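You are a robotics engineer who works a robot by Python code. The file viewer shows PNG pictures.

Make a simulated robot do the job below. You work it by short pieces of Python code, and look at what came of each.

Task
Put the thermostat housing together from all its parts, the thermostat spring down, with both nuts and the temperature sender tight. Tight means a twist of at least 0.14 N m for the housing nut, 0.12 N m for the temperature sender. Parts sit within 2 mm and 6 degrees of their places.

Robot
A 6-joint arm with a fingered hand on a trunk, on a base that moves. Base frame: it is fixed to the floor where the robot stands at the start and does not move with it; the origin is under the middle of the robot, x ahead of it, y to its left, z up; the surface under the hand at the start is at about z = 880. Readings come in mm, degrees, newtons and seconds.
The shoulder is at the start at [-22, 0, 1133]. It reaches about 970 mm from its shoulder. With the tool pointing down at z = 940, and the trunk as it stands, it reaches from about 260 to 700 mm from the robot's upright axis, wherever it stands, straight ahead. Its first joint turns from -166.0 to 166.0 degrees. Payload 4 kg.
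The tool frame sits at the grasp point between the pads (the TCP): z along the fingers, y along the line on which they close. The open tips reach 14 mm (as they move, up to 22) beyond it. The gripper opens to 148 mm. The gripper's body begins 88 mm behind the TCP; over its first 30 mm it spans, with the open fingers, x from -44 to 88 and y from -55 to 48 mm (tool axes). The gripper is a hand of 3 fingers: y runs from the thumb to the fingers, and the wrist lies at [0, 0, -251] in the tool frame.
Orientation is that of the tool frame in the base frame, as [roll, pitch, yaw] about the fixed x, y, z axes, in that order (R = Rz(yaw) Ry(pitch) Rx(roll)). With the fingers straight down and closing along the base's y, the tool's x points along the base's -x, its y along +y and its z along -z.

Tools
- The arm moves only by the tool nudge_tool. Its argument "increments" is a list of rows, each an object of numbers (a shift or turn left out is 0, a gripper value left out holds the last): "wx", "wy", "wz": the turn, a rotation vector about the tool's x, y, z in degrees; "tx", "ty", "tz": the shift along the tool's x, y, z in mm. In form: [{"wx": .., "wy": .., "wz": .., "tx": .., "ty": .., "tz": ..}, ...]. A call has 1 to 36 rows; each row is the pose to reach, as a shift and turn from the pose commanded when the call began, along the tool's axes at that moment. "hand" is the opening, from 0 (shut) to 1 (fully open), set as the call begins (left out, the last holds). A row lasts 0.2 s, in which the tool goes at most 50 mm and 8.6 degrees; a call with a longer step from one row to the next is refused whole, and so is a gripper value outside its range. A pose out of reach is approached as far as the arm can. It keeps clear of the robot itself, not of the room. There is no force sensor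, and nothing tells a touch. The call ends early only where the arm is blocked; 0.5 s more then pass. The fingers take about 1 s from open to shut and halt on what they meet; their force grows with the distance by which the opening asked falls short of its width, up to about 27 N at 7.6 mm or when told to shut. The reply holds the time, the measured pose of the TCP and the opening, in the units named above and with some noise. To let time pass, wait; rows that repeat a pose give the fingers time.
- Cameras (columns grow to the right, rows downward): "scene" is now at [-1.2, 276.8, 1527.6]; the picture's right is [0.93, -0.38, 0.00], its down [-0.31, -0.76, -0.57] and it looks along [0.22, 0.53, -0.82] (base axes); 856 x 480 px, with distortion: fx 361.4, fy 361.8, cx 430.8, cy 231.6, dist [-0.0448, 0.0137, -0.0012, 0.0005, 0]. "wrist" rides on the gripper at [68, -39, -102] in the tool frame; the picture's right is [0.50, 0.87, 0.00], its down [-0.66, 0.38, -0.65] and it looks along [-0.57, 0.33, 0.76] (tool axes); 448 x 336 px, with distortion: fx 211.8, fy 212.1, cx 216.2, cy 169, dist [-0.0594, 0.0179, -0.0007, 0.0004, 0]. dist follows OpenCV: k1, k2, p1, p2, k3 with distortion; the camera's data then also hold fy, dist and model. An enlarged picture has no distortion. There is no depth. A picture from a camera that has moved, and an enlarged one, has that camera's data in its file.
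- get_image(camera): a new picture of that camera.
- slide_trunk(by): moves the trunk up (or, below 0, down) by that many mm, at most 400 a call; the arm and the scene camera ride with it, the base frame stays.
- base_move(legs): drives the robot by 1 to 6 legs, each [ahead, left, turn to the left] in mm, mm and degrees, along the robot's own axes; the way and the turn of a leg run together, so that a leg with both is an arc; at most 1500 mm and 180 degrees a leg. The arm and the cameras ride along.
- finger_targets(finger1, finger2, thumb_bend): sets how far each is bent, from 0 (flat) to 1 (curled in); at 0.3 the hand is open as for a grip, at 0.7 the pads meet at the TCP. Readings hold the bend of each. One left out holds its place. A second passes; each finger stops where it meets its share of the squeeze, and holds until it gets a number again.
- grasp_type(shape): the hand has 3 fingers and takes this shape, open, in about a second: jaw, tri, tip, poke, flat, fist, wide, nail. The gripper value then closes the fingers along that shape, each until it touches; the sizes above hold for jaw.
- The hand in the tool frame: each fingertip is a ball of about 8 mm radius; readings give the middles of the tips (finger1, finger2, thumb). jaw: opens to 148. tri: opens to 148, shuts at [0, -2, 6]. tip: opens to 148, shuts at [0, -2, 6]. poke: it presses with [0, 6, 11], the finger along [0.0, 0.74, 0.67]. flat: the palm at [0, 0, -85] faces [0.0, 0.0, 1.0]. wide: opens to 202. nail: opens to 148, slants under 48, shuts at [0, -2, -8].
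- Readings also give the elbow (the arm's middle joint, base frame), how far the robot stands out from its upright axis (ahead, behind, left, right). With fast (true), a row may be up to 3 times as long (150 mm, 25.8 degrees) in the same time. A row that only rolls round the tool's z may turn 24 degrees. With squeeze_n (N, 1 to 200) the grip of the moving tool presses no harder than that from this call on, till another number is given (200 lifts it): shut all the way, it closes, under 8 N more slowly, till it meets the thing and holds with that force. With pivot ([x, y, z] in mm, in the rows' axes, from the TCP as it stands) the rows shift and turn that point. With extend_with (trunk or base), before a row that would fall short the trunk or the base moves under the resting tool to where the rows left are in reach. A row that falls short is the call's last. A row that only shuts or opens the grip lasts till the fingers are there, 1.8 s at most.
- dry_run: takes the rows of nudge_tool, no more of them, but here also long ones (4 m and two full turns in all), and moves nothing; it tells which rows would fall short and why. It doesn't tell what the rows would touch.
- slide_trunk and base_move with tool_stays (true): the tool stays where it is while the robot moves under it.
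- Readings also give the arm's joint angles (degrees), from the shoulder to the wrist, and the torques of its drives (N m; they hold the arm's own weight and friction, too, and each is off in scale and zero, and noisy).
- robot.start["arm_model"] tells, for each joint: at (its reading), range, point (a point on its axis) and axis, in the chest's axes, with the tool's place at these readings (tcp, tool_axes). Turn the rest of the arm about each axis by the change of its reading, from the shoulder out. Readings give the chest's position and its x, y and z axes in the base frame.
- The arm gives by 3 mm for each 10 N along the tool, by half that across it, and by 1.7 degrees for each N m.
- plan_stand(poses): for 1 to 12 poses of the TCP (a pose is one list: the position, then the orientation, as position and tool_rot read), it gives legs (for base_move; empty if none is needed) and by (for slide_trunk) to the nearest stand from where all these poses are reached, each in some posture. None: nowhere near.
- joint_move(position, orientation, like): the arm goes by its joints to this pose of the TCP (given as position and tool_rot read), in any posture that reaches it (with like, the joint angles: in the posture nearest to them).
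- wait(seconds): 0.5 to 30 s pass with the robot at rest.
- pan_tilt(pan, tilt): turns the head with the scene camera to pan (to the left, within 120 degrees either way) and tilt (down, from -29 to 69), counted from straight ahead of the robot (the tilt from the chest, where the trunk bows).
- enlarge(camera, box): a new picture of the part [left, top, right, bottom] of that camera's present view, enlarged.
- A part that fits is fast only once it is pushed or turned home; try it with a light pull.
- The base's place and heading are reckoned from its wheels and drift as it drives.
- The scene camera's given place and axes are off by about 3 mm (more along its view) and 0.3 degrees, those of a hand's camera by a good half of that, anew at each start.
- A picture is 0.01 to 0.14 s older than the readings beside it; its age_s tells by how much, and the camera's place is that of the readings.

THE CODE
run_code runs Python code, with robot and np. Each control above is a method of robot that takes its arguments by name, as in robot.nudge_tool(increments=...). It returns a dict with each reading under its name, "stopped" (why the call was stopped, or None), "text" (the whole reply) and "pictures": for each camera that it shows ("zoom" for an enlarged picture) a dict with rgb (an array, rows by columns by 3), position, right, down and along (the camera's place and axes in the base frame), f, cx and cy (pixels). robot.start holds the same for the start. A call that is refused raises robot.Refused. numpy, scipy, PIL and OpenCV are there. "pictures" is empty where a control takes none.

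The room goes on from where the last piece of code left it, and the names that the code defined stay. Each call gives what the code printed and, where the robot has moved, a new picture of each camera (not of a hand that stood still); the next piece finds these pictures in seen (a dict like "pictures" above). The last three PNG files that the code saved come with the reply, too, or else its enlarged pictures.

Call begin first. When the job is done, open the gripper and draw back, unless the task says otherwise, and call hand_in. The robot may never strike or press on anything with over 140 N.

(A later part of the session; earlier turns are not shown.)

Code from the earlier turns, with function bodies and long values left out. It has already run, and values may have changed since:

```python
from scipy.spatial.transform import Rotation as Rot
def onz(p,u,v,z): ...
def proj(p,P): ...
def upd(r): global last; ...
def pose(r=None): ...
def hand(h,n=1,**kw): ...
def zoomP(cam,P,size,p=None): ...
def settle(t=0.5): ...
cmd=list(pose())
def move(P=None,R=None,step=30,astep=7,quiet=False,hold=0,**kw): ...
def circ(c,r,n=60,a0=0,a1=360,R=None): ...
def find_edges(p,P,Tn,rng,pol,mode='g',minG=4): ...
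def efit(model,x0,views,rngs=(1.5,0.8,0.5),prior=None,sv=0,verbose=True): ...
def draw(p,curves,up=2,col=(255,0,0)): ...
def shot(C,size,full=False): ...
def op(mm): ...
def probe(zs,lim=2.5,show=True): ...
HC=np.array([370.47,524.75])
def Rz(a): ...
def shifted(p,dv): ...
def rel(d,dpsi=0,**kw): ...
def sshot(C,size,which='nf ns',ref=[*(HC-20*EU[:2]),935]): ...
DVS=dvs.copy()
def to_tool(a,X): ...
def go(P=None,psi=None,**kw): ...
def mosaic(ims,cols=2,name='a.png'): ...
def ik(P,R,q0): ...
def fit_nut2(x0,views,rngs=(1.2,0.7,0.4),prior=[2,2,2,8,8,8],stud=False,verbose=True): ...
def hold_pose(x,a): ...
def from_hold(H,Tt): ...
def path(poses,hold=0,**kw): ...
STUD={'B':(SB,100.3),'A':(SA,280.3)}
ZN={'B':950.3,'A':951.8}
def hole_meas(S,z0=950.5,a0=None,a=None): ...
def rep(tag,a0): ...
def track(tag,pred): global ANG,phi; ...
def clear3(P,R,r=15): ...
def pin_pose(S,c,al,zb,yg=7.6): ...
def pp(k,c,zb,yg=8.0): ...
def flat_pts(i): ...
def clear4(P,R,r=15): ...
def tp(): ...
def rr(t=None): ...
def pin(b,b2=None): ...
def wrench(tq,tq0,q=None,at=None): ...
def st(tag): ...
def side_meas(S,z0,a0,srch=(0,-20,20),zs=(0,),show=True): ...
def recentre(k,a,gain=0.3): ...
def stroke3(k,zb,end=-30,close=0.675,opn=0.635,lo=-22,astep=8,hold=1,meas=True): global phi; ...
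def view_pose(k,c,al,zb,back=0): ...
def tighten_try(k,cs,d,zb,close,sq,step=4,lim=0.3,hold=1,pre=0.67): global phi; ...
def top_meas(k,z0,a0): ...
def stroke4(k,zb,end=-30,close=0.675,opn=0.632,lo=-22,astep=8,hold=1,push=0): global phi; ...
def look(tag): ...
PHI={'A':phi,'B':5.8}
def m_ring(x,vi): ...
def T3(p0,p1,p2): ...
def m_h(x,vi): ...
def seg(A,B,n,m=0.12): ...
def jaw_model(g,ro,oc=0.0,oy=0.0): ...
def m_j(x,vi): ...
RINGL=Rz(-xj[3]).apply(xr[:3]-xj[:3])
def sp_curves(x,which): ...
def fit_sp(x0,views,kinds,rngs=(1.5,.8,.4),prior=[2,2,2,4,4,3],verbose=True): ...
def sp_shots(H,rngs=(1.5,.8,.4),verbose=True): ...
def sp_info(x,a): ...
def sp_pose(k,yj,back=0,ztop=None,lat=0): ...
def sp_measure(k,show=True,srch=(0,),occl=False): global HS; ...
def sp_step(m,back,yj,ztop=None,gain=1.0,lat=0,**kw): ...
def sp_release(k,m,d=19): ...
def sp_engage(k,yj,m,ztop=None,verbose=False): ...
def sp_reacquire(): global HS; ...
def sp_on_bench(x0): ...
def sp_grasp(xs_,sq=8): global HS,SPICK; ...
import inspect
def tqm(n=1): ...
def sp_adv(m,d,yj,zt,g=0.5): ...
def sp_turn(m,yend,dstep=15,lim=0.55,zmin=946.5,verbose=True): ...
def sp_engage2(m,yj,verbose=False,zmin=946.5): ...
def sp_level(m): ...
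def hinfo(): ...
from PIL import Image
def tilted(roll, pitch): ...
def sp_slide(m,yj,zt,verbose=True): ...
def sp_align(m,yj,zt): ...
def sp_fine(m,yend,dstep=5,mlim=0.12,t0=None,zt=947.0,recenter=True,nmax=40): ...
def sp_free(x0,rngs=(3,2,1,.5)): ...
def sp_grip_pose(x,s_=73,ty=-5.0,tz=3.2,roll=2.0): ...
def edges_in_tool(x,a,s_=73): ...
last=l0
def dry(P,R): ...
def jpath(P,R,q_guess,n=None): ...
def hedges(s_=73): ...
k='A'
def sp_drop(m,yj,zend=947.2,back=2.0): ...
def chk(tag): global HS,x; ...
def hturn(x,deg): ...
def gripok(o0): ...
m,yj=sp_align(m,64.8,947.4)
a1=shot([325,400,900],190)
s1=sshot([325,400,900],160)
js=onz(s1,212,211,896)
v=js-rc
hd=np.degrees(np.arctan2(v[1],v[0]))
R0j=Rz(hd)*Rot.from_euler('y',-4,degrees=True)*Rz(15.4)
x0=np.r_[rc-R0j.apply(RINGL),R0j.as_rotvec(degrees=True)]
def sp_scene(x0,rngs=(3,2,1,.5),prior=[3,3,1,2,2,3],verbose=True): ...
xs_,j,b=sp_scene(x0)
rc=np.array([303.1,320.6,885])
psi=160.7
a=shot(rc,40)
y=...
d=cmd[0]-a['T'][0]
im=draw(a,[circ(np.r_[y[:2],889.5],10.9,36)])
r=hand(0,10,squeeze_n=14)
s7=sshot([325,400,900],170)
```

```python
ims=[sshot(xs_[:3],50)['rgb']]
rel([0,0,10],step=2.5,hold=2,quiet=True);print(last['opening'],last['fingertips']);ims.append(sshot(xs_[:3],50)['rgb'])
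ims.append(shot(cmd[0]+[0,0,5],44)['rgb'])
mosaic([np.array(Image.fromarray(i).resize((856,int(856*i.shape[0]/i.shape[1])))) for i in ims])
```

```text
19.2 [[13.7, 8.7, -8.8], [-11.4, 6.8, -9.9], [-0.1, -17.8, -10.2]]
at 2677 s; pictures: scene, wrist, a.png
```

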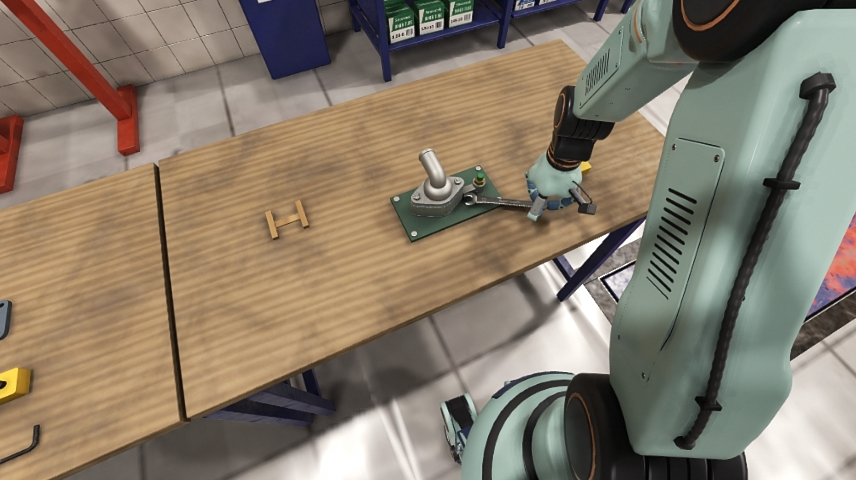

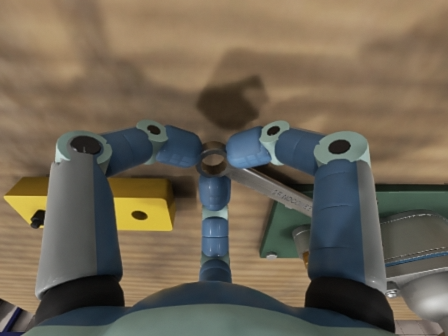

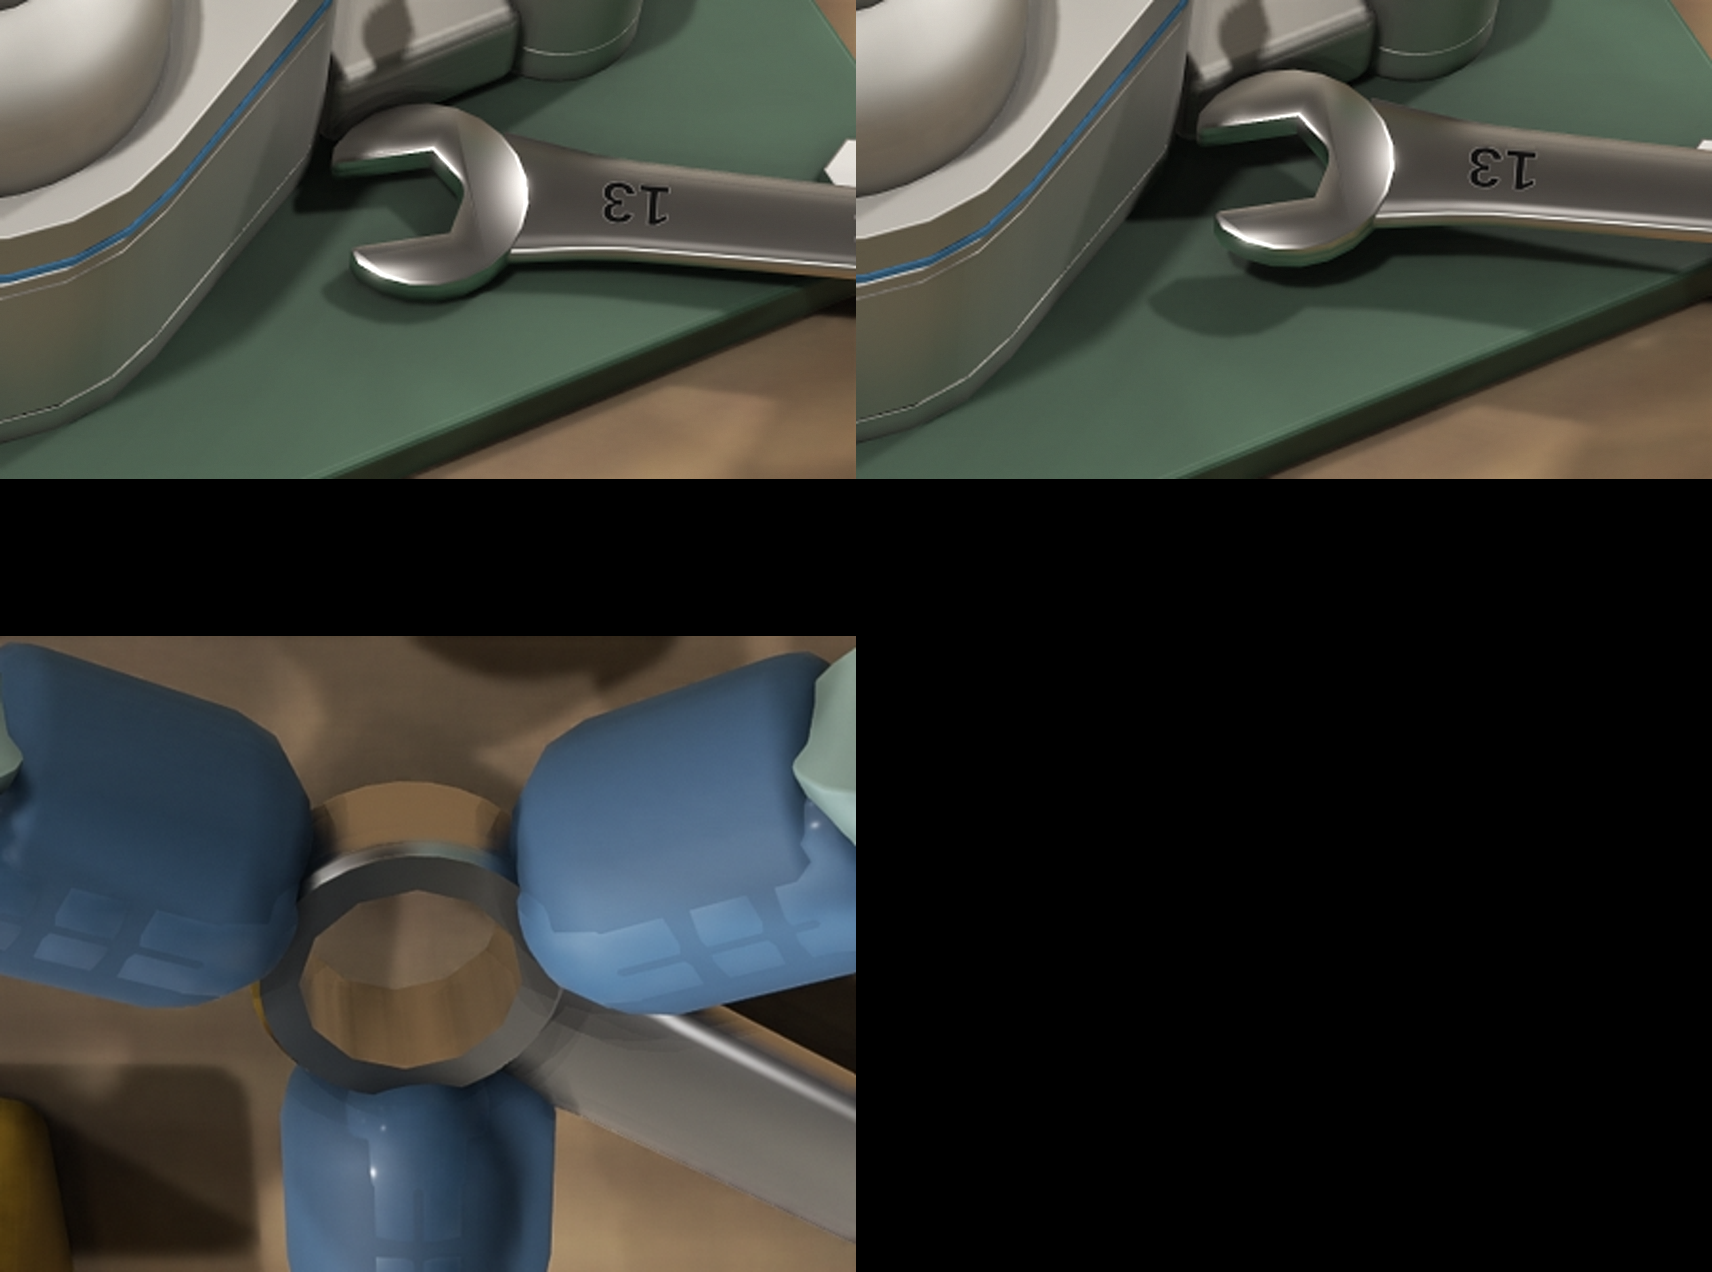

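```python
def rg_fit(x0,rngs=(2.5,1.5,.8,.4),prior=[3,3,4,4,4,3],verbose=False,show=True):
    R_=Rot.from_rotvec(x0[3:],degrees=True);rc=x0[:3]+R_.apply(RINGL)
    b=shot(rc,34);j=sshot(x0[:3],40)
    # parametrised about the ring
    def full(y):
        Rn=Rot.from_rotvec(y[3:],degrees=True)*R_;return np.r_[y[:3]-Rn.apply(RINGL),Rn.as_rotvec(degrees=True)]
    def cv(y,vi):
        c=sp_curves(full(y),'jr'[vi])
        if vi==0: return c
        Pt=[b['T'][0]+b['T'][1].apply(t) for t in last['fingertips']];o=[]
        for P,Tn,pol,mode in c:
            o.append((P,Tn,pol,mode))
        return o
    y,_=efit(cv,np.r_[rc,0,0,0],[j,b],rngs=rngs,prior=prior,verbose=verbose);x=full(y)
    H=hold_pose(x,b);Rn=Rot.from_rotvec(x[3:],degrees=True)
    if show: print('jaw',x[:3].round(2),'rpy',Rn.as_euler('xyz',degrees=True).round(1),'ring',y[:3].round(1),'| ring in tool',to_tool(b,y[:3]).round(1),'jaw in tool',H[0].round(1),last['opening'],last['time_s'])
    return x,j,b,H
rc=cmd[0]+[0.5,0,9];R0j=Rz(70.7)*Rot.from_euler('y',1.5,degrees=True)*Rot.from_euler('x',-2,degrees=True)*Rz(15.4)
x0=np.r_[rc-R0j.apply(RINGL),R0j.as_rotvec(degrees=True)];print(x0[:3])
x,j,b,H=rg_fit(x0,rngs=(4,3,2,1,.5),verbose=True);x,j,b,H=rg_fit(x,verbose=True)
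ims=[draw(j,sp_curves(x,'j')),draw(b,sp_curves(x,'r'))]
for i in range(3):
    upd(robot.nudge_tool(increments=[dict(tx=1.0*np.sin(q_*np.pi/3)) for q_ in range(1,31)]));x,j,b,H=rg_fit(x)
mosaic(ims+[draw(j,sp_curves(x,'j')),draw(b,sp_curves(x,'r'))])
```

```text
[352.62 464.14 904.32]
fit [300.38 320.62 913.62  -2.72  -2.23  -0.51] n 78 med mm 0.043
jaw [351.9  461.46 900.9 ] rpy [-4.   4.5 85.4] ring [300.4 320.6 913.6] | ring in tool [  1.5  -1.7 -11.3] jaw in tool [ -1.  148.3   1. ] 19.2 2676.5
fit [300.39 320.61 913.58  -0.03   0.01  -0.05] n 76 med mm 0.039
jaw [352.05 461.4  900.79] rpy [-4.   4.6 85.4] ring [300.4 320.6 913.6] | ring in tool [  1.5  -1.7 -11.3] jaw in tool [ -1.1 148.2   1.1] 19.2 2676.5
jaw [356.61 458.97 895.37] rpy [-0.1  5.5 83.4] ring [300.4 320.5 913.3] | ring in tool [  1.6  -2.  -11.2] jaw in tool [ -6.  147.3   6.4] 17.9 2682.8
jaw [356.92 458.56 898.5 ] rpy [-2.3  5.  83.2] ring [300.1 320.  913.6] | ring in tool [  2.2  -2.3 -11.5] jaw in tool [ -6.2 147.2   3.3] 18.6 2688.9
jaw [360.05 457.61 896.93] rpy [-1.5  5.1 82.1] ring [300.5 320.3 912.9] | ring in tool [  1.5  -2.  -10.8] jaw in tool [ -9.8 147.2   4.9] 18.6 2695.2
at 2695 s; pictures: scene, wrist, a.png
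```

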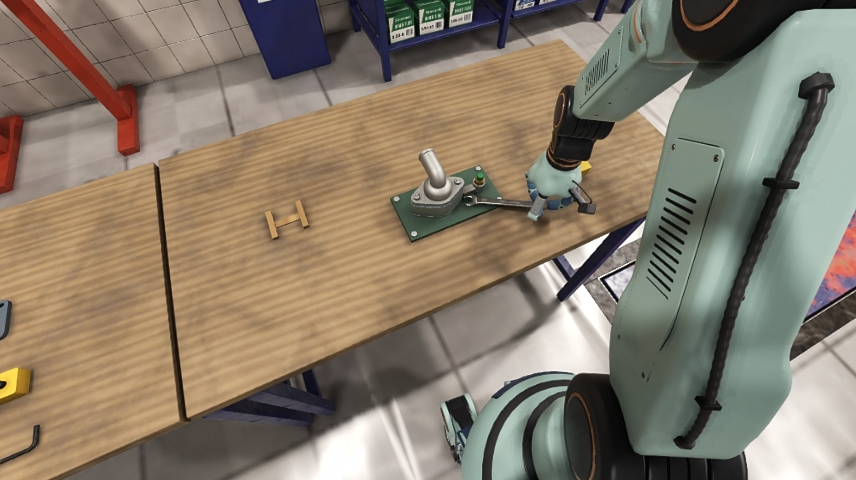

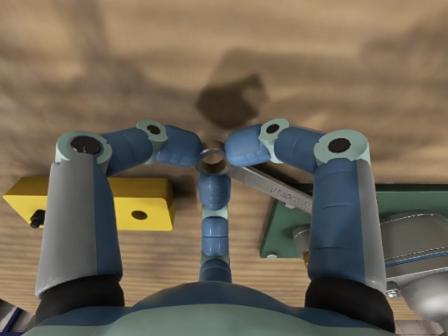

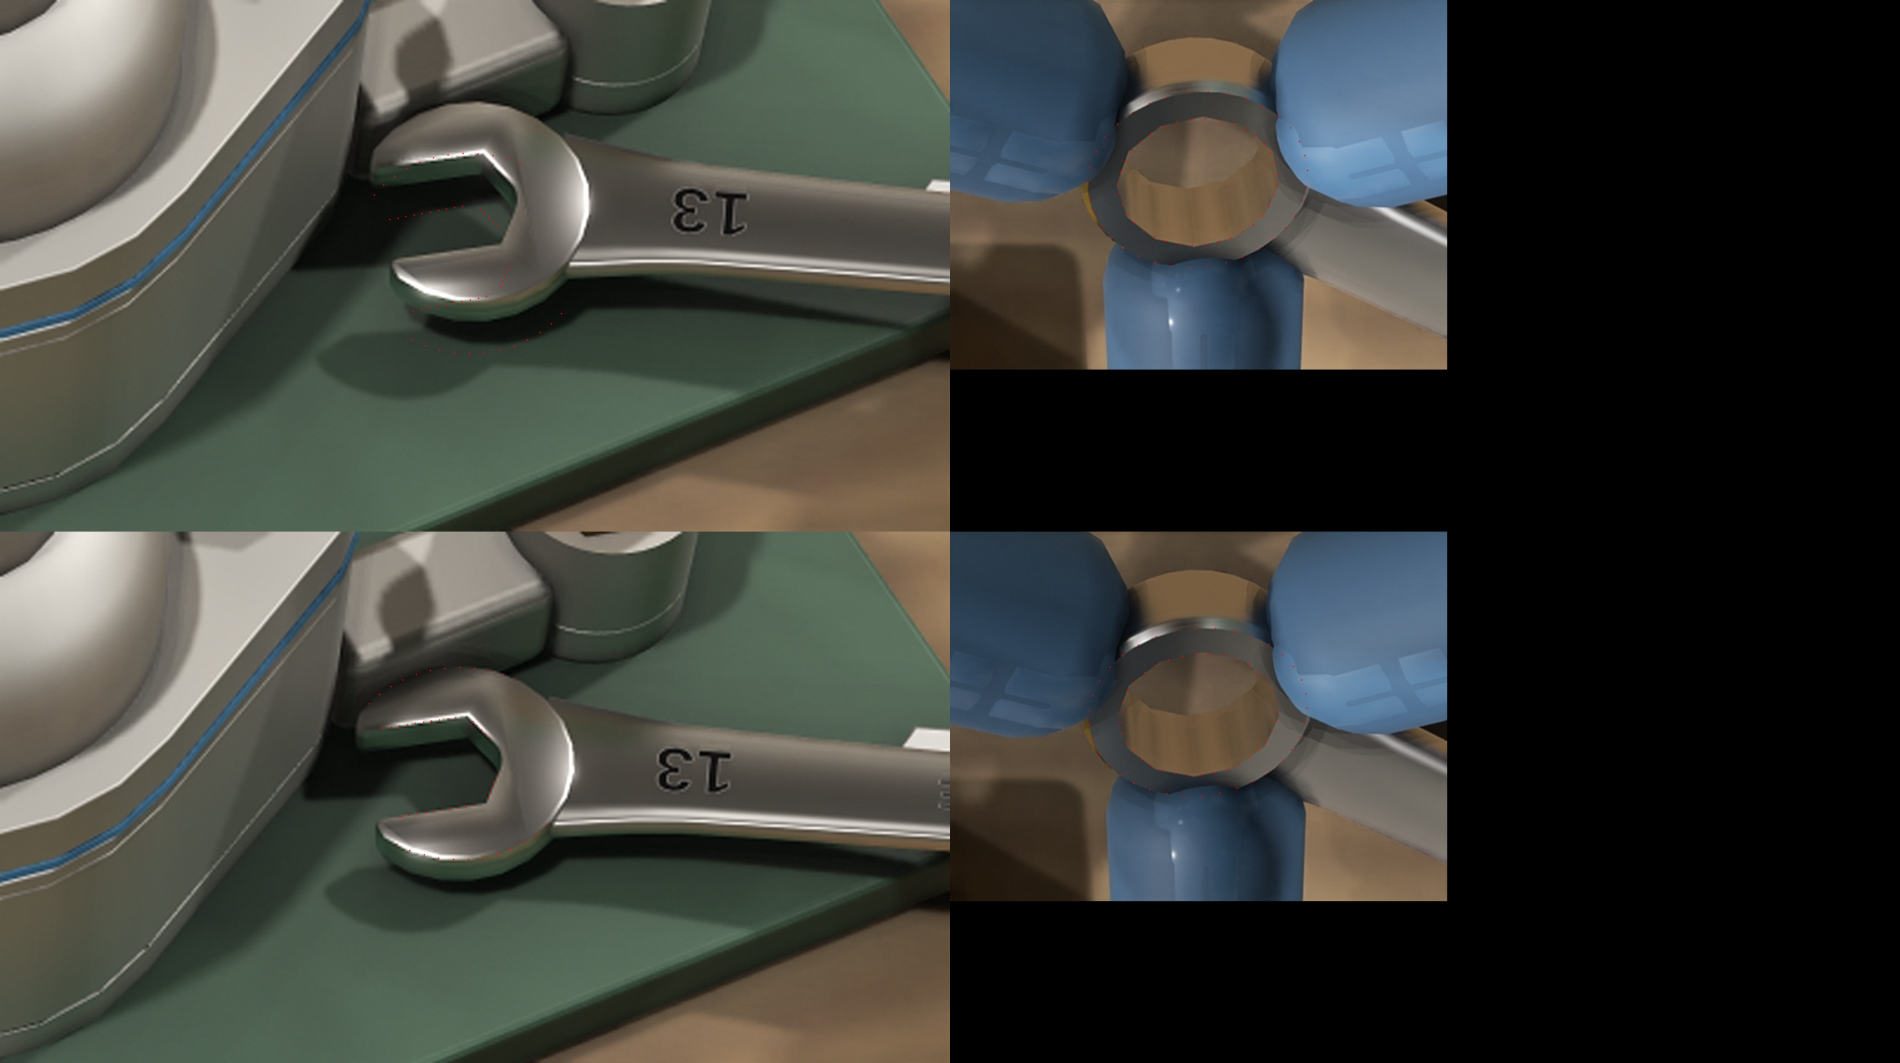

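```python
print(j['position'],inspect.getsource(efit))
H=(H[0],H[1])
def rg_pose(H,yj,back,ztop,pitch=0.0,lat=0):
    S=STUD[k][0];R=Rz(yj)*Rot.from_euler('y',pitch,degrees=True)*H[1].inv();J=np.array([S[0],S[1],ztop])+Rz(yj).apply([-back,lat,0]);return J-R.apply(H[0]),R
eh=Rz(70).apply([1,0,0])
rel(-eh*14+[0,0,4],step=4,quiet=True);rel(-eh*8+[0,0,30],step=8,quiet=True);rel([0,0,35],step=10,quiet=True,hold=1);print(last['opening'],last['fingertips'])
P,R=rg_pose(H,124.8,30,965);print(P,R.as_euler('xyz',degrees=True))
move(P,R,step=10,astep=3,hold=2);print(last['opening'],last['fingertips'],last['joint angles'])
x0=from_hold(H,cmd);j=sshot(x0[:3],70);b=shot(cmd[0]+cmd[1].apply([1,-2,-11]),34)
mosaic([draw(j,sp_curves(x0,'j')),draw(b,sp_curves(from_hold(H,b['T']),'r'))])
```

```text
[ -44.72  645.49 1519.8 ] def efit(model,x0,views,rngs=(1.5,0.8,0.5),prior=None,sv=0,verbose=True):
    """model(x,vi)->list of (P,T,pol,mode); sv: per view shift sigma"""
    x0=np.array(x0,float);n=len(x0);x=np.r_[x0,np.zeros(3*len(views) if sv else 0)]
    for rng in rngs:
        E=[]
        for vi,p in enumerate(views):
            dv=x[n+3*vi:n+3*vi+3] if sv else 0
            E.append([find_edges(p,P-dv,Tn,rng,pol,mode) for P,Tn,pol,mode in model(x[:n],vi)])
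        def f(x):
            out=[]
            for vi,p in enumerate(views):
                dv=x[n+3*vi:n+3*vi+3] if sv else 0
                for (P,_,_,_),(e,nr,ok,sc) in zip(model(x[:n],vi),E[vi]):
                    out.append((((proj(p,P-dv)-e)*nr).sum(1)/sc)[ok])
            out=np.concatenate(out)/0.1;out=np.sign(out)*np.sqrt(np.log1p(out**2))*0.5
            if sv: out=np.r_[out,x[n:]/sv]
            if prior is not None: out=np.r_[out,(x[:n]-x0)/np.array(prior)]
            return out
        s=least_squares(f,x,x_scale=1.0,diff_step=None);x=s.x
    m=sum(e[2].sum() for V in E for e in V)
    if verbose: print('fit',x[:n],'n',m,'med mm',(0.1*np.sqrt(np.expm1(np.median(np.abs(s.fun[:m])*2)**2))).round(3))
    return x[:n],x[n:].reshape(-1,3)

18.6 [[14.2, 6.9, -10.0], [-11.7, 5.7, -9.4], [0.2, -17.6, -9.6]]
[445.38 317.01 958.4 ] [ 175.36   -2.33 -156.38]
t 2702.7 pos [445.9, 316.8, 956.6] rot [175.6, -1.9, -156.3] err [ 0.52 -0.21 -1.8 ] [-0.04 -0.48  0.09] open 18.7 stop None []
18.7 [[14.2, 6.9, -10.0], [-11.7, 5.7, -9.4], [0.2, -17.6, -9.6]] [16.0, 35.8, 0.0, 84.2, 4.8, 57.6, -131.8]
at 2703 s; pictures: scene, wrist, a.png
```

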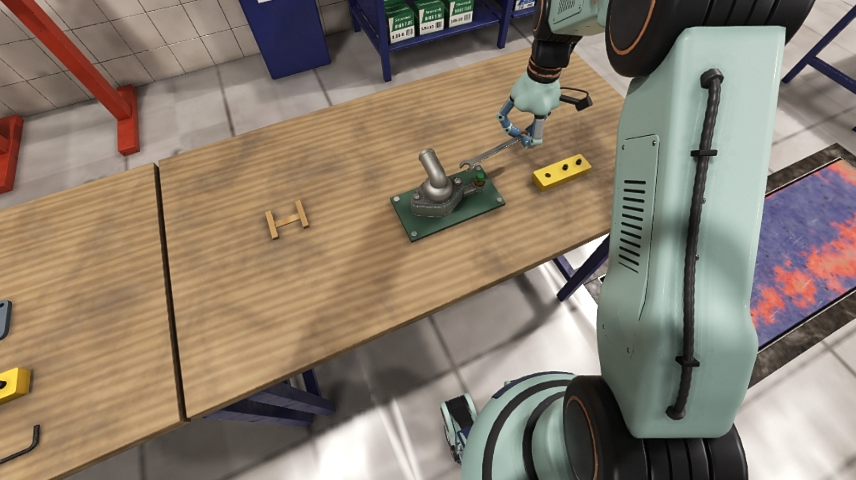

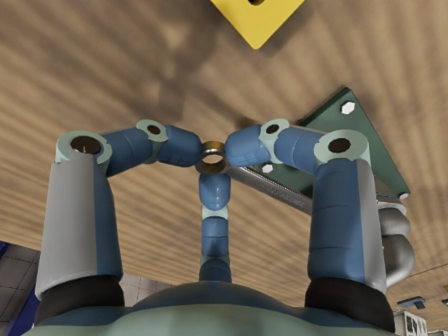

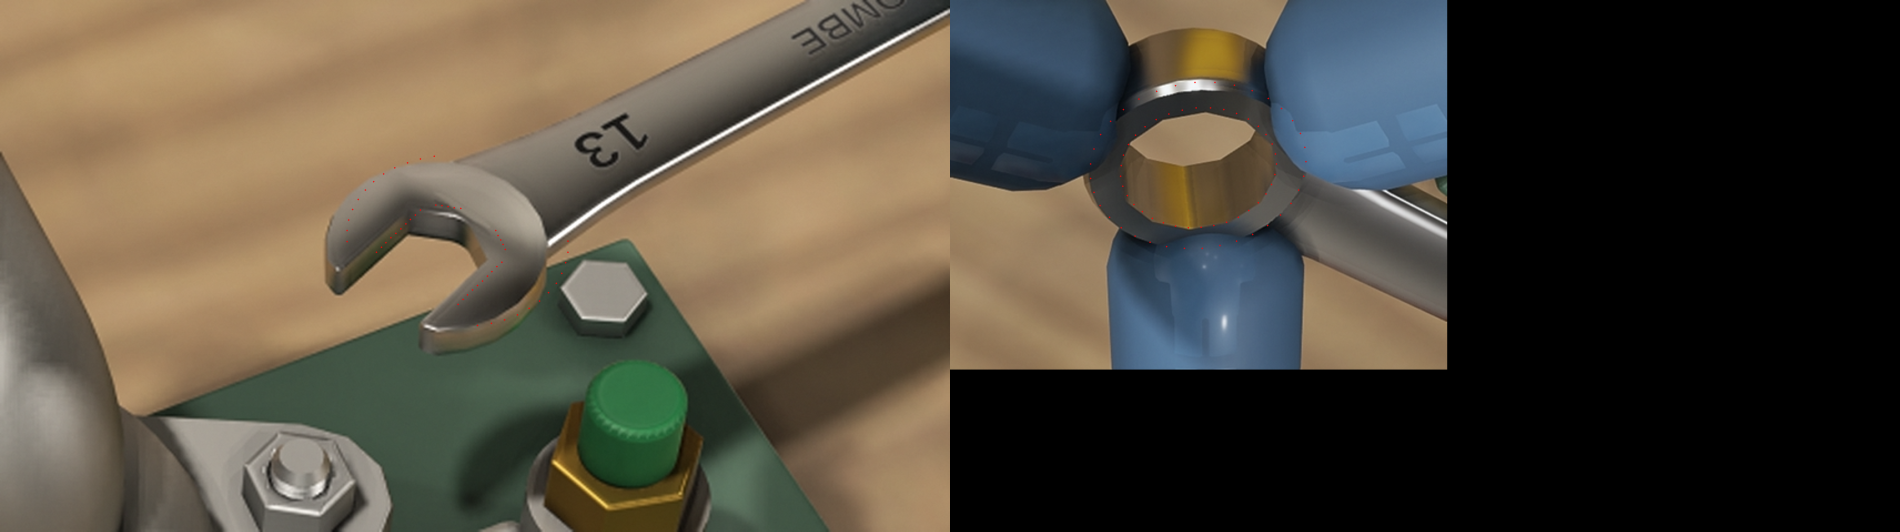

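```python
def inl(v,curves,rng=0.5,tol=0.13):
    n=0
    for P,Tn,pol,mode in curves:
        e,nr,ok,s_=find_edges(v,P,Tn,rng,pol,mode);n+=((np.abs(((proj(v,P)-e)*nr).sum(1)/s_)<tol)&ok).sum()
    return int(n)
def rg_measure(zfix=None,show=True,nut=True,srch=(0,),wide=False):
    global H
    S=STUD[k][0];b=shot(cmd[0]+cmd[1].apply(H[0]+H[1].apply(RINGL)),34);x0=from_hold(H,b['T'])
    C=(x0[:3]+np.array([S[0],S[1],946]))/2;j=sshot(C,36+0.5*np.linalg.norm(x0[:3]-[S[0],S[1],946]));U,V=np.array(j['right']),np.array(j['down']);best=None
    for du,dw in ((0,0),(.7,0),(-.7,0),(0,.7),(0,-.7)):
        d,_=efit(lambda y,vi:[(*circ(S-y[0]*U-y[1]*V,2.95,24),0,'g')],[du,dw],[j],rngs=(0.7,.4,.25),prior=[1,1],verbose=False)
        sc=inl(j,[(*circ(S-d[0]*U-d[1]*V,2.95,24),0,'g')],.4,.1)-np.hypot(*d)
        if best is None or sc>best[0]: best=(sc,d)
    dv=best[1][0]*U+best[1][1]*V;j=shifted(j,dv);ssc=best[0]
    R_=Rot.from_rotvec(x0[3:],degrees=True)
    def full(y): return np.r_[y[:3],(Rot.from_rotvec(y[3:6],degrees=True)*R_).as_rotvec(degrees=True)]
    # jaw alone first, to find it
    best=None;offs=[(0,0),(1.5,0),(-1.5,0),(0,1.5),(0,-1.5)]+([(3,0),(-3,0),(0,3),(0,-3),(2,2),(-2,2),(2,-2),(-2,-2),(0,5),(0,-5),(5,0),(-5,0)] if wide else [])
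    for du,dw in offs:
        d,_=efit(lambda y,vi:sp_curves(np.r_[x0[:3]+y[0]*U+y[1]*V,x0[3:]],'j'),[du,dw],[j],rngs=(1.2,.6),prior=[3,3],verbose=False)
        sc=inl(j,sp_curves(np.r_[x0[:3]+d[0]*U+d[1]*V,x0[3:]],'j'),.5,.2)
        if best is None or sc>best[0]: best=(sc,d)
    J=x0[:3]+best[1][0]*U+best[1][1]*V;al=np.array(j['along'])
    if zfix is not None: J=J+al*(zfix-J[2])/al[2]
    rc=x0[:3]+R_.apply(RINGL);v0=R_.apply(-RINGL);v1=J-rc;D=Rot.align_vectors([v1],[v0])[0];sh0=J+(D*R_).apply(RINGL)-rc
    def cv(y,vi):
        c=sp_curves(full(y),'jr'[vi])
        return c if vi==0 else [(P-y[6:9]-sh0,Tn,pol,mode) for P,Tn,pol,mode in c]
    y0=np.r_[J,D.as_rotvec(degrees=True),0,0,0]
    y,_=efit(cv,y0,[j,b],rngs=(1.0,.6,.4),prior=[2,2,2 if zfix is None else .05,3,3,2,.6,.6,.6],verbose=False);x=full(y);sh=y[6:9]+sh0
    nj=inl(j,sp_curves(x,'j'));nr_=inl(b,cv(y,1),.6,.2)
    xh=x.copy();xh[:3]-=sh;H=hold_pose(xh,b);e=Rot.from_rotvec(x[3:],degrees=True).as_euler('xyz',degrees=True);rl=Rz(-e[2]).apply(x[:3]-[S[0],S[1],0]);cur=sp_curves(x,'j')+[circ(S,2.95,24)];ang=zn=np.nan;nsc=0
    if nut:
        bn=None
        for da in srch:
            yn,cn=fit_nut2(np.r_[S[:2],ZN[k],0,0,PHI[k]+da],[j],stud=True,prior=[.1,.1,.5,.2,.2,15],verbose=False);sc=inl(j,cn[0])
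            if bn is None or sc>bn[0]: bn=(sc,yn,cn)
        ang=Rot.from_rotvec(bn[1][3:],degrees=True).as_euler('xyz',degrees=True)[2]%60;zn=bn[1][2];nsc=bn[0];cur=cur+bn[2][0]
    rt=(H[0]+H[1].apply(RINGL))
    if show: print('jaw',rl.round(2),'rpy',e.round(1),'| nut',round(ang,1),round(zn,2),'| sc',round(ssc),nj,nr_,nsc,'sh',sh.round(1),'| in tool jaw',H[0].round(1),'ring',rt.round(1),last['opening'])
    assert nr_>=12,('ring not seen',nr_)
    return dict(x=x,e=e,rl=rl,ang=ang,z=zn,im=draw(j,cur),imr=draw(b,cv(y,1)),nj=nj,nr=nr_,sc=(ssc,nsc),j=j,ring=rt)
k='A';PHI[k]=34.8;ZN[k]=947.0
m=rg_measure(wide=True);m=rg_measure()
mosaic([m['im'],m['imr']])
```

```text
Traceback (most recent call last):
  File "code235", line 44, in <module>
    m=rg_measure(wide=True);m=rg_measure()
  File "code235", line 14, in rg_measure
    dv=best[1][0]*U+best[1][1]*V;j=shifted(j,dv);ssc=best[0]
                                   ~~~~~~~^^^^^^
  File "code36", line 40, in shifted
    q=dict(p);q['position']=p['position']+dv;q['T']=(p['T'][0]+dv,p['T'][1]);return q
                                                     ~^^^^^
KeyError: 'T'
at 2703 s; pictures: 5073_zoom.png, 5075_zoom.png, 5076_zoom.png
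```

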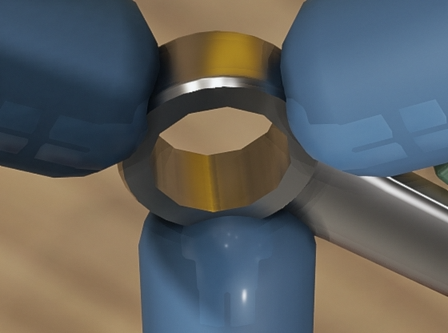

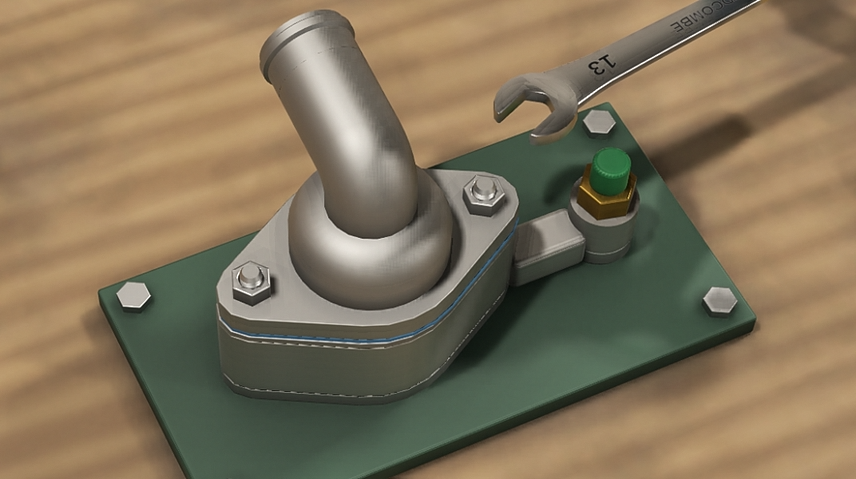

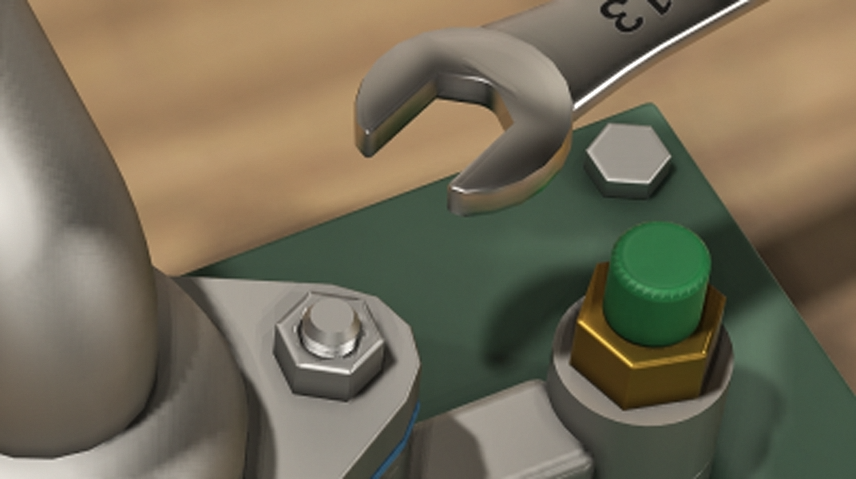

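```python
def shifted(p,dv):
    q=dict(p);q['position']=p['position']+dv
    if 'T' in p: q['T']=(p['T'][0]+dv,p['T'][1])
    return q
m=rg_measure(wide=True);m=rg_measure()
mosaic([m['im'],m['imr']])
```

```text
jaw [-29.54  -3.66 962.63] rpy [  2.8   0.1 123.7] | nut 34.4 946.85 | sc 16 31 47 44 sh [-0.4  1.7  0.3] | in tool jaw [-12.4 146.8   5.8] ring [  1.4  -2.1 -11.2] 18.7
jaw [-30.33  -4.33 961.5 ] rpy [  2.9   0.5 123.5] | nut 34.6 946.88 | sc 16 31 47 51 sh [-0.2  1.2  0.3] | in tool jaw [-13.1 146.6   6.9] ring [  1.4  -2.2 -11.2] 18.7
at 2703 s; pictures: a.png
```

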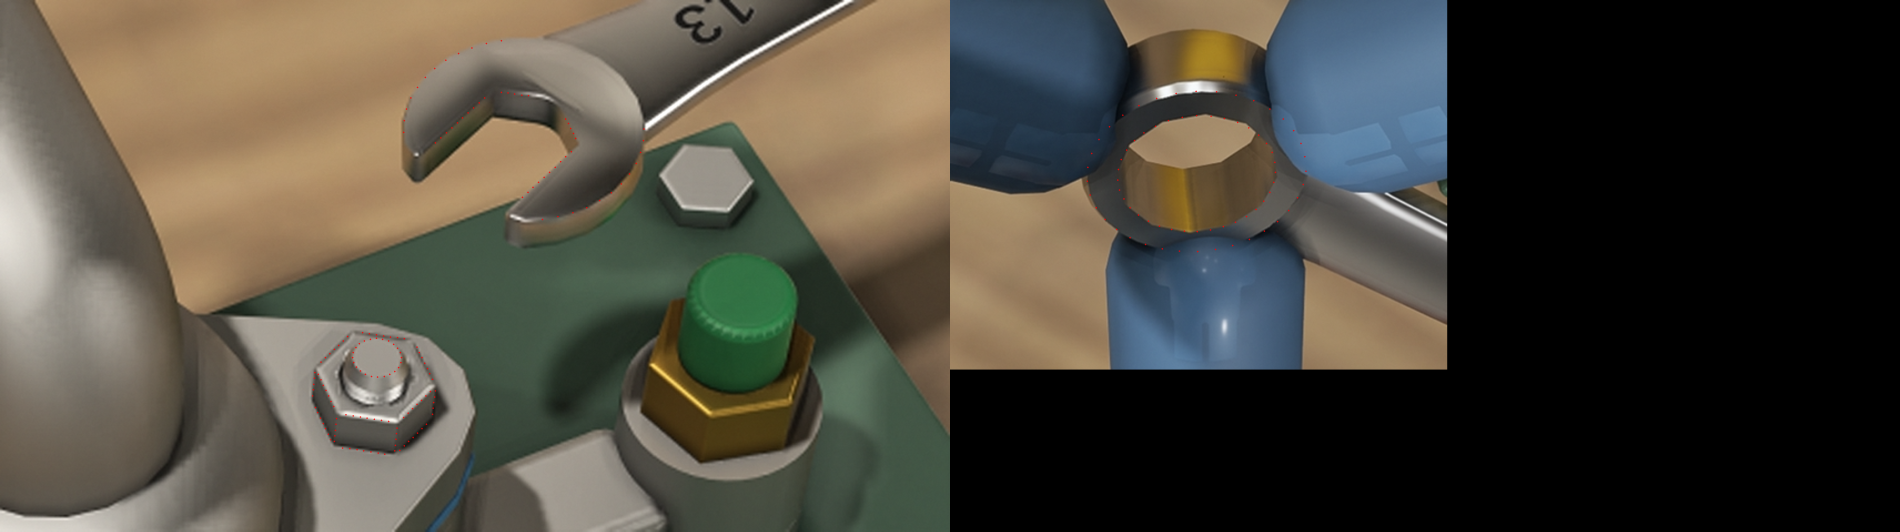

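```python
for i in range(3): m=rg_measure(nut=False)
def rg_step(m,yj,back,ztop,lat=0,pitch=0.0,level=True,**kw):
    S=STUD[k][0];x=m['x'];Rj=Rot.from_rotvec(x[3:],degrees=True);J=np.array([S[0],S[1],ztop])+Rz(yj).apply([-back,lat,0])
    D=Rz(yj)*Rot.from_euler('y',pitch,degrees=True)*Rj.inv() if level else Rz((yj-m['e'][2]+180)%360-180)
    return move(J+D.apply(cmd[0]-x[:3]),D*cmd[1],quiet=True,**kw)
yj=124.7
rg_step(m,yj,19,953,step=5,astep=1.5,hold=2)
for i in range(3): m=rg_measure(nut=False)
mosaic([m['im'],m['imr']])
```

```text
jaw [-31.05  -4.91 960.56] rpy [  2.8   0.9 123.2] | nut nan nan | sc 15 31 46 0 sh [-0.   0.7  0.3] | in tool jaw [-13.8 146.4   7.8] ring [  1.4  -2.2 -11.3] 18.7
jaw [-31.61  -5.41 959.8 ] rpy [  2.8   1.2 123. ] | nut nan nan | sc 15 30 48 0 sh [0.1 0.3 0.3] | in tool jaw [-14.3 146.2   8.5] ring [  1.5  -2.2 -11.3] 18.7
jaw [-32.2   -5.85 959.06] rpy [  2.6   1.5 122.9] | nut nan nan | sc 17 29 48 0 sh [ 0.2 -0.3  0.3] | in tool jaw [-14.9 146.2   9.1] ring [  1.4  -2.1 -11.1] 18.7
jaw [-19.51   0.58 953.32] rpy [  0.7  -0.1 124.8] | nut nan nan | sc 17 36 51 0 sh [ 0.2 -0.4  0.2] | in tool jaw [-14.6 145.9  10.1] ring [  1.5  -2.2 -11.4] 18.7
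jaw [-19.76   0.38 952.95] rpy [  0.7   0.1 124.7] | nut nan nan | sc 17 36 51 0 sh [ 0.2 -0.6  0.2] | in tool jaw [-14.8 145.8  10.4] ring [  1.5  -2.2 -11.4] 18.7
jaw [-20.     0.21 952.62] rpy [  0.7   0.2 124.6] | nut nan nan | sc 17 36 51 0 sh [ 0.3 -0.8  0.2] | in tool jaw [-15.  145.8  10.7] ring [  1.5  -2.2 -11.4] 18.7
at 2704 s; pictures: scene, wrist, a.png
```

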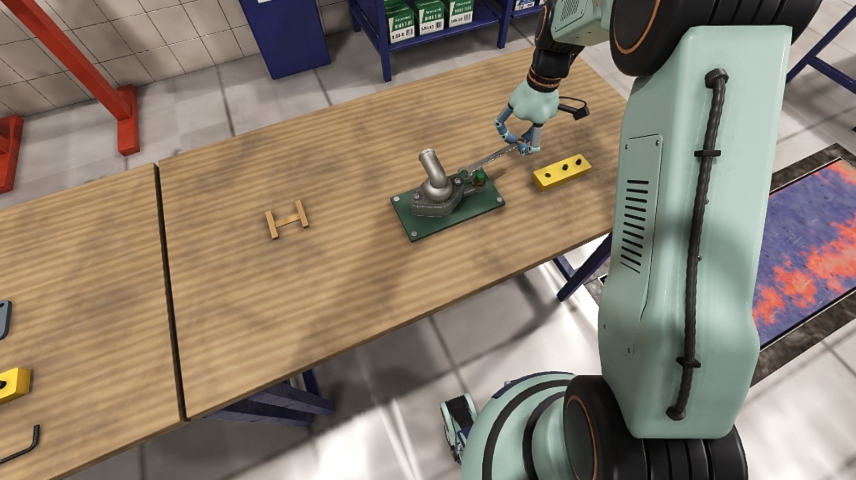

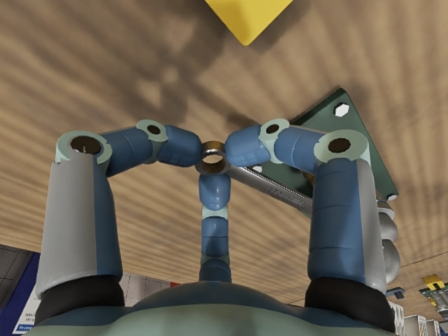

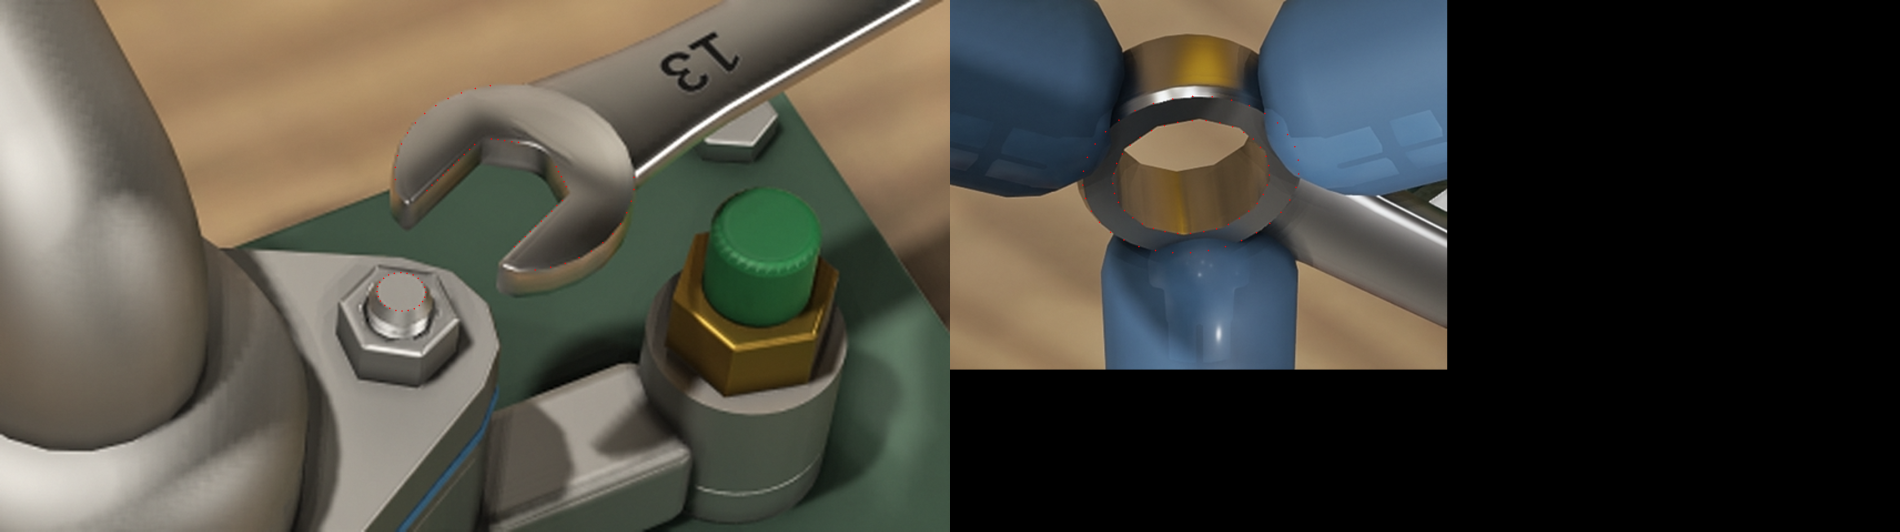

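```python
rg_step(m,yj,15.0,950.5,level=False,step=2,hold=2)
m=rg_measure(nut=False);zr=m['rl'][2]-cmd[0][2];ims=[m['im']];Pm0=pose()[0]
for i in range(6):
    rel([0,0,-1.4],quiet=True,hold=2)
    m=rg_measure(zfix=cmd[0][2]+zr,nut=False);print('   ',(pose()[0]-Pm0).round(1),last['joint torques']);ims.append(m['im'])
mosaic([ims[0],ims[3],ims[5],ims[6]])
```

```text
jaw [-12.58  -1.11 949.65] rpy [  3.1   0.1 124. ] | nut nan nan | sc 15 24 11 0 sh [-0.8  2.2 -0. ] | in tool jaw [-15.1 145.2  12. ] ring [  3.2  -2.3 -12.1] 15.5
Traceback (most recent call last):
  File "code238", line 2, in <module>
    m=rg_measure(nut=False);zr=m['rl'][2]-cmd[0][2];ims=[m['im']];Pm0=pose()[0]
  File "code235", line 41, in rg_measure
    assert nr_>=12,('ring not seen',nr_)
           ^^^^^^^
AssertionError: ('ring not seen', 11)
at 2705 s; pictures: scene, wrist, 5121_zoom.png, 5123_zoom.png, 5124_zoom.png
```

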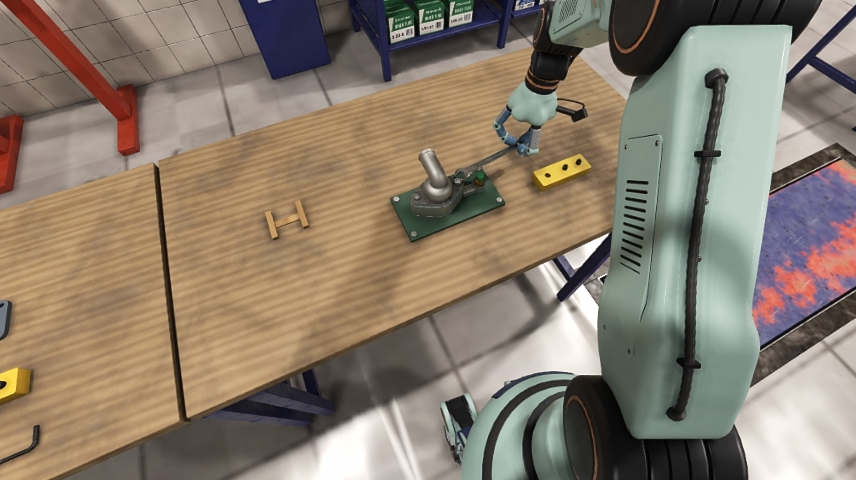

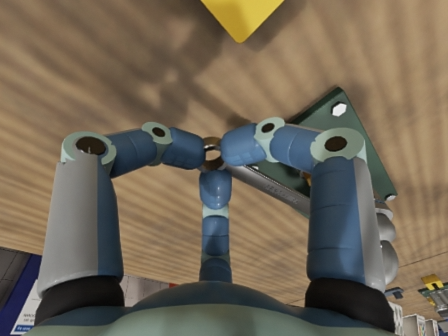

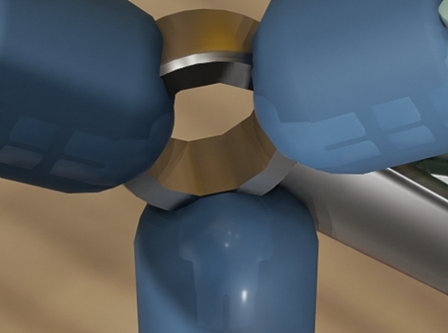

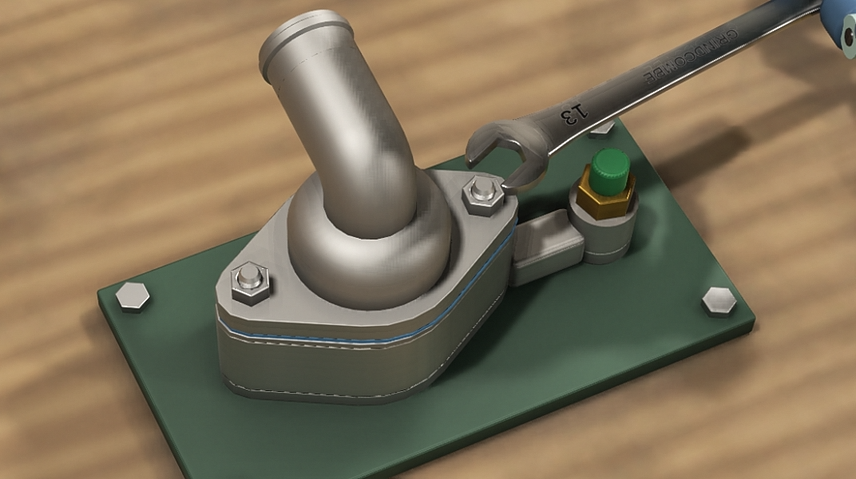

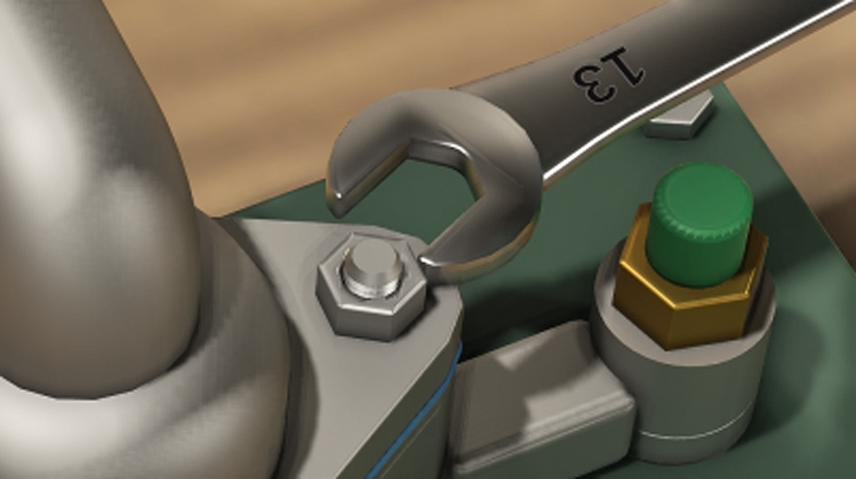

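```python
es=Rz(100.3-180).apply([1,0,0]);et=Rz(10.3).apply([1,0,0])
def st_(s,t,z): return np.r_[HC[:2],0]+es*s+et*t+[0,0,z]
jt=np.array([-15,145.6,12.]);rt=np.array([1.5,-2.2,-7.5])
def two_pt(Jw,Rw,R_ref):
    v0=R_ref.apply(jt-rt);D1=Rz(np.degrees(np.arctan2(*(Jw-Rw)[[1,0]])-np.arctan2(v0[1],v0[0])));D=Rot.align_vectors([Jw-Rw],[D1.apply(v0)])[0]*D1;R=D*R_ref;return Rw-R.apply(rt),R
P0,R0=cmd[0].copy(),cmd[1];Rw=st_(178,12,896);Jw=Rw+(st_(32,47,893.5)-Rw)/np.linalg.norm(st_(32,47,893.5)-Rw)*150
Pt,Rt=two_pt(Jw,Rw,R0);print(Pt,Rt.as_euler('xyz',degrees=True))
ej=Rz(yj).apply([1,0,0]);W=[(P0-ej*3+[0,0,1],R0),(P0-ej*7+[0,0,2],R0),(P0-ej*9+et*8+[0,0,2],R0)]
Pa=W[-1][0];Pb=np.r_[Pt[:2]+es[:2]*22,P0[2]];rv=(Rt*R0.inv()).as_rotvec()
for t in (.2,.4,.6,.8,1): W.append((Pa+(Pb-Pa)*t,Rot.from_rotvec(rv*t)*R0))
for t in (.2,.4,.6,.8,1): W.append((Pb+(Pt+[0,0,6]-Pb)*t,Rt))
for P,R in W: Jq=P+R.apply(jt)-np.r_[HC[:2],0];print(round(Jq@es),round(Jq@et),round(Jq[2]),end=' | ')
r=path(W,hold=1);print(r['opening'],r['fingertips'])
s7=sshot(st_(100,30,895),190);Image.fromarray(s7['rgb']).save('z1.png')
```

```text
[415.44 354.88 888.8 ] [ 173.44    0.   -176.86]
60 7 950 | 64 9 951 | 65 17 951 | 61 23 951 | 58 29 951 | 56 35 950 | 55 41 950 | 54 47 950 | 50 47 940 | 45 47 930 | 41 47 920 | 37 47 910 | 32 47 900 | 13.5 [[13.8, 4.5, -9.5], [-7.8, 6.4, -10.3], [-0.1, -15.3, -8.6]]
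at 2709 s; pictures: scene, wrist, z1.png
```

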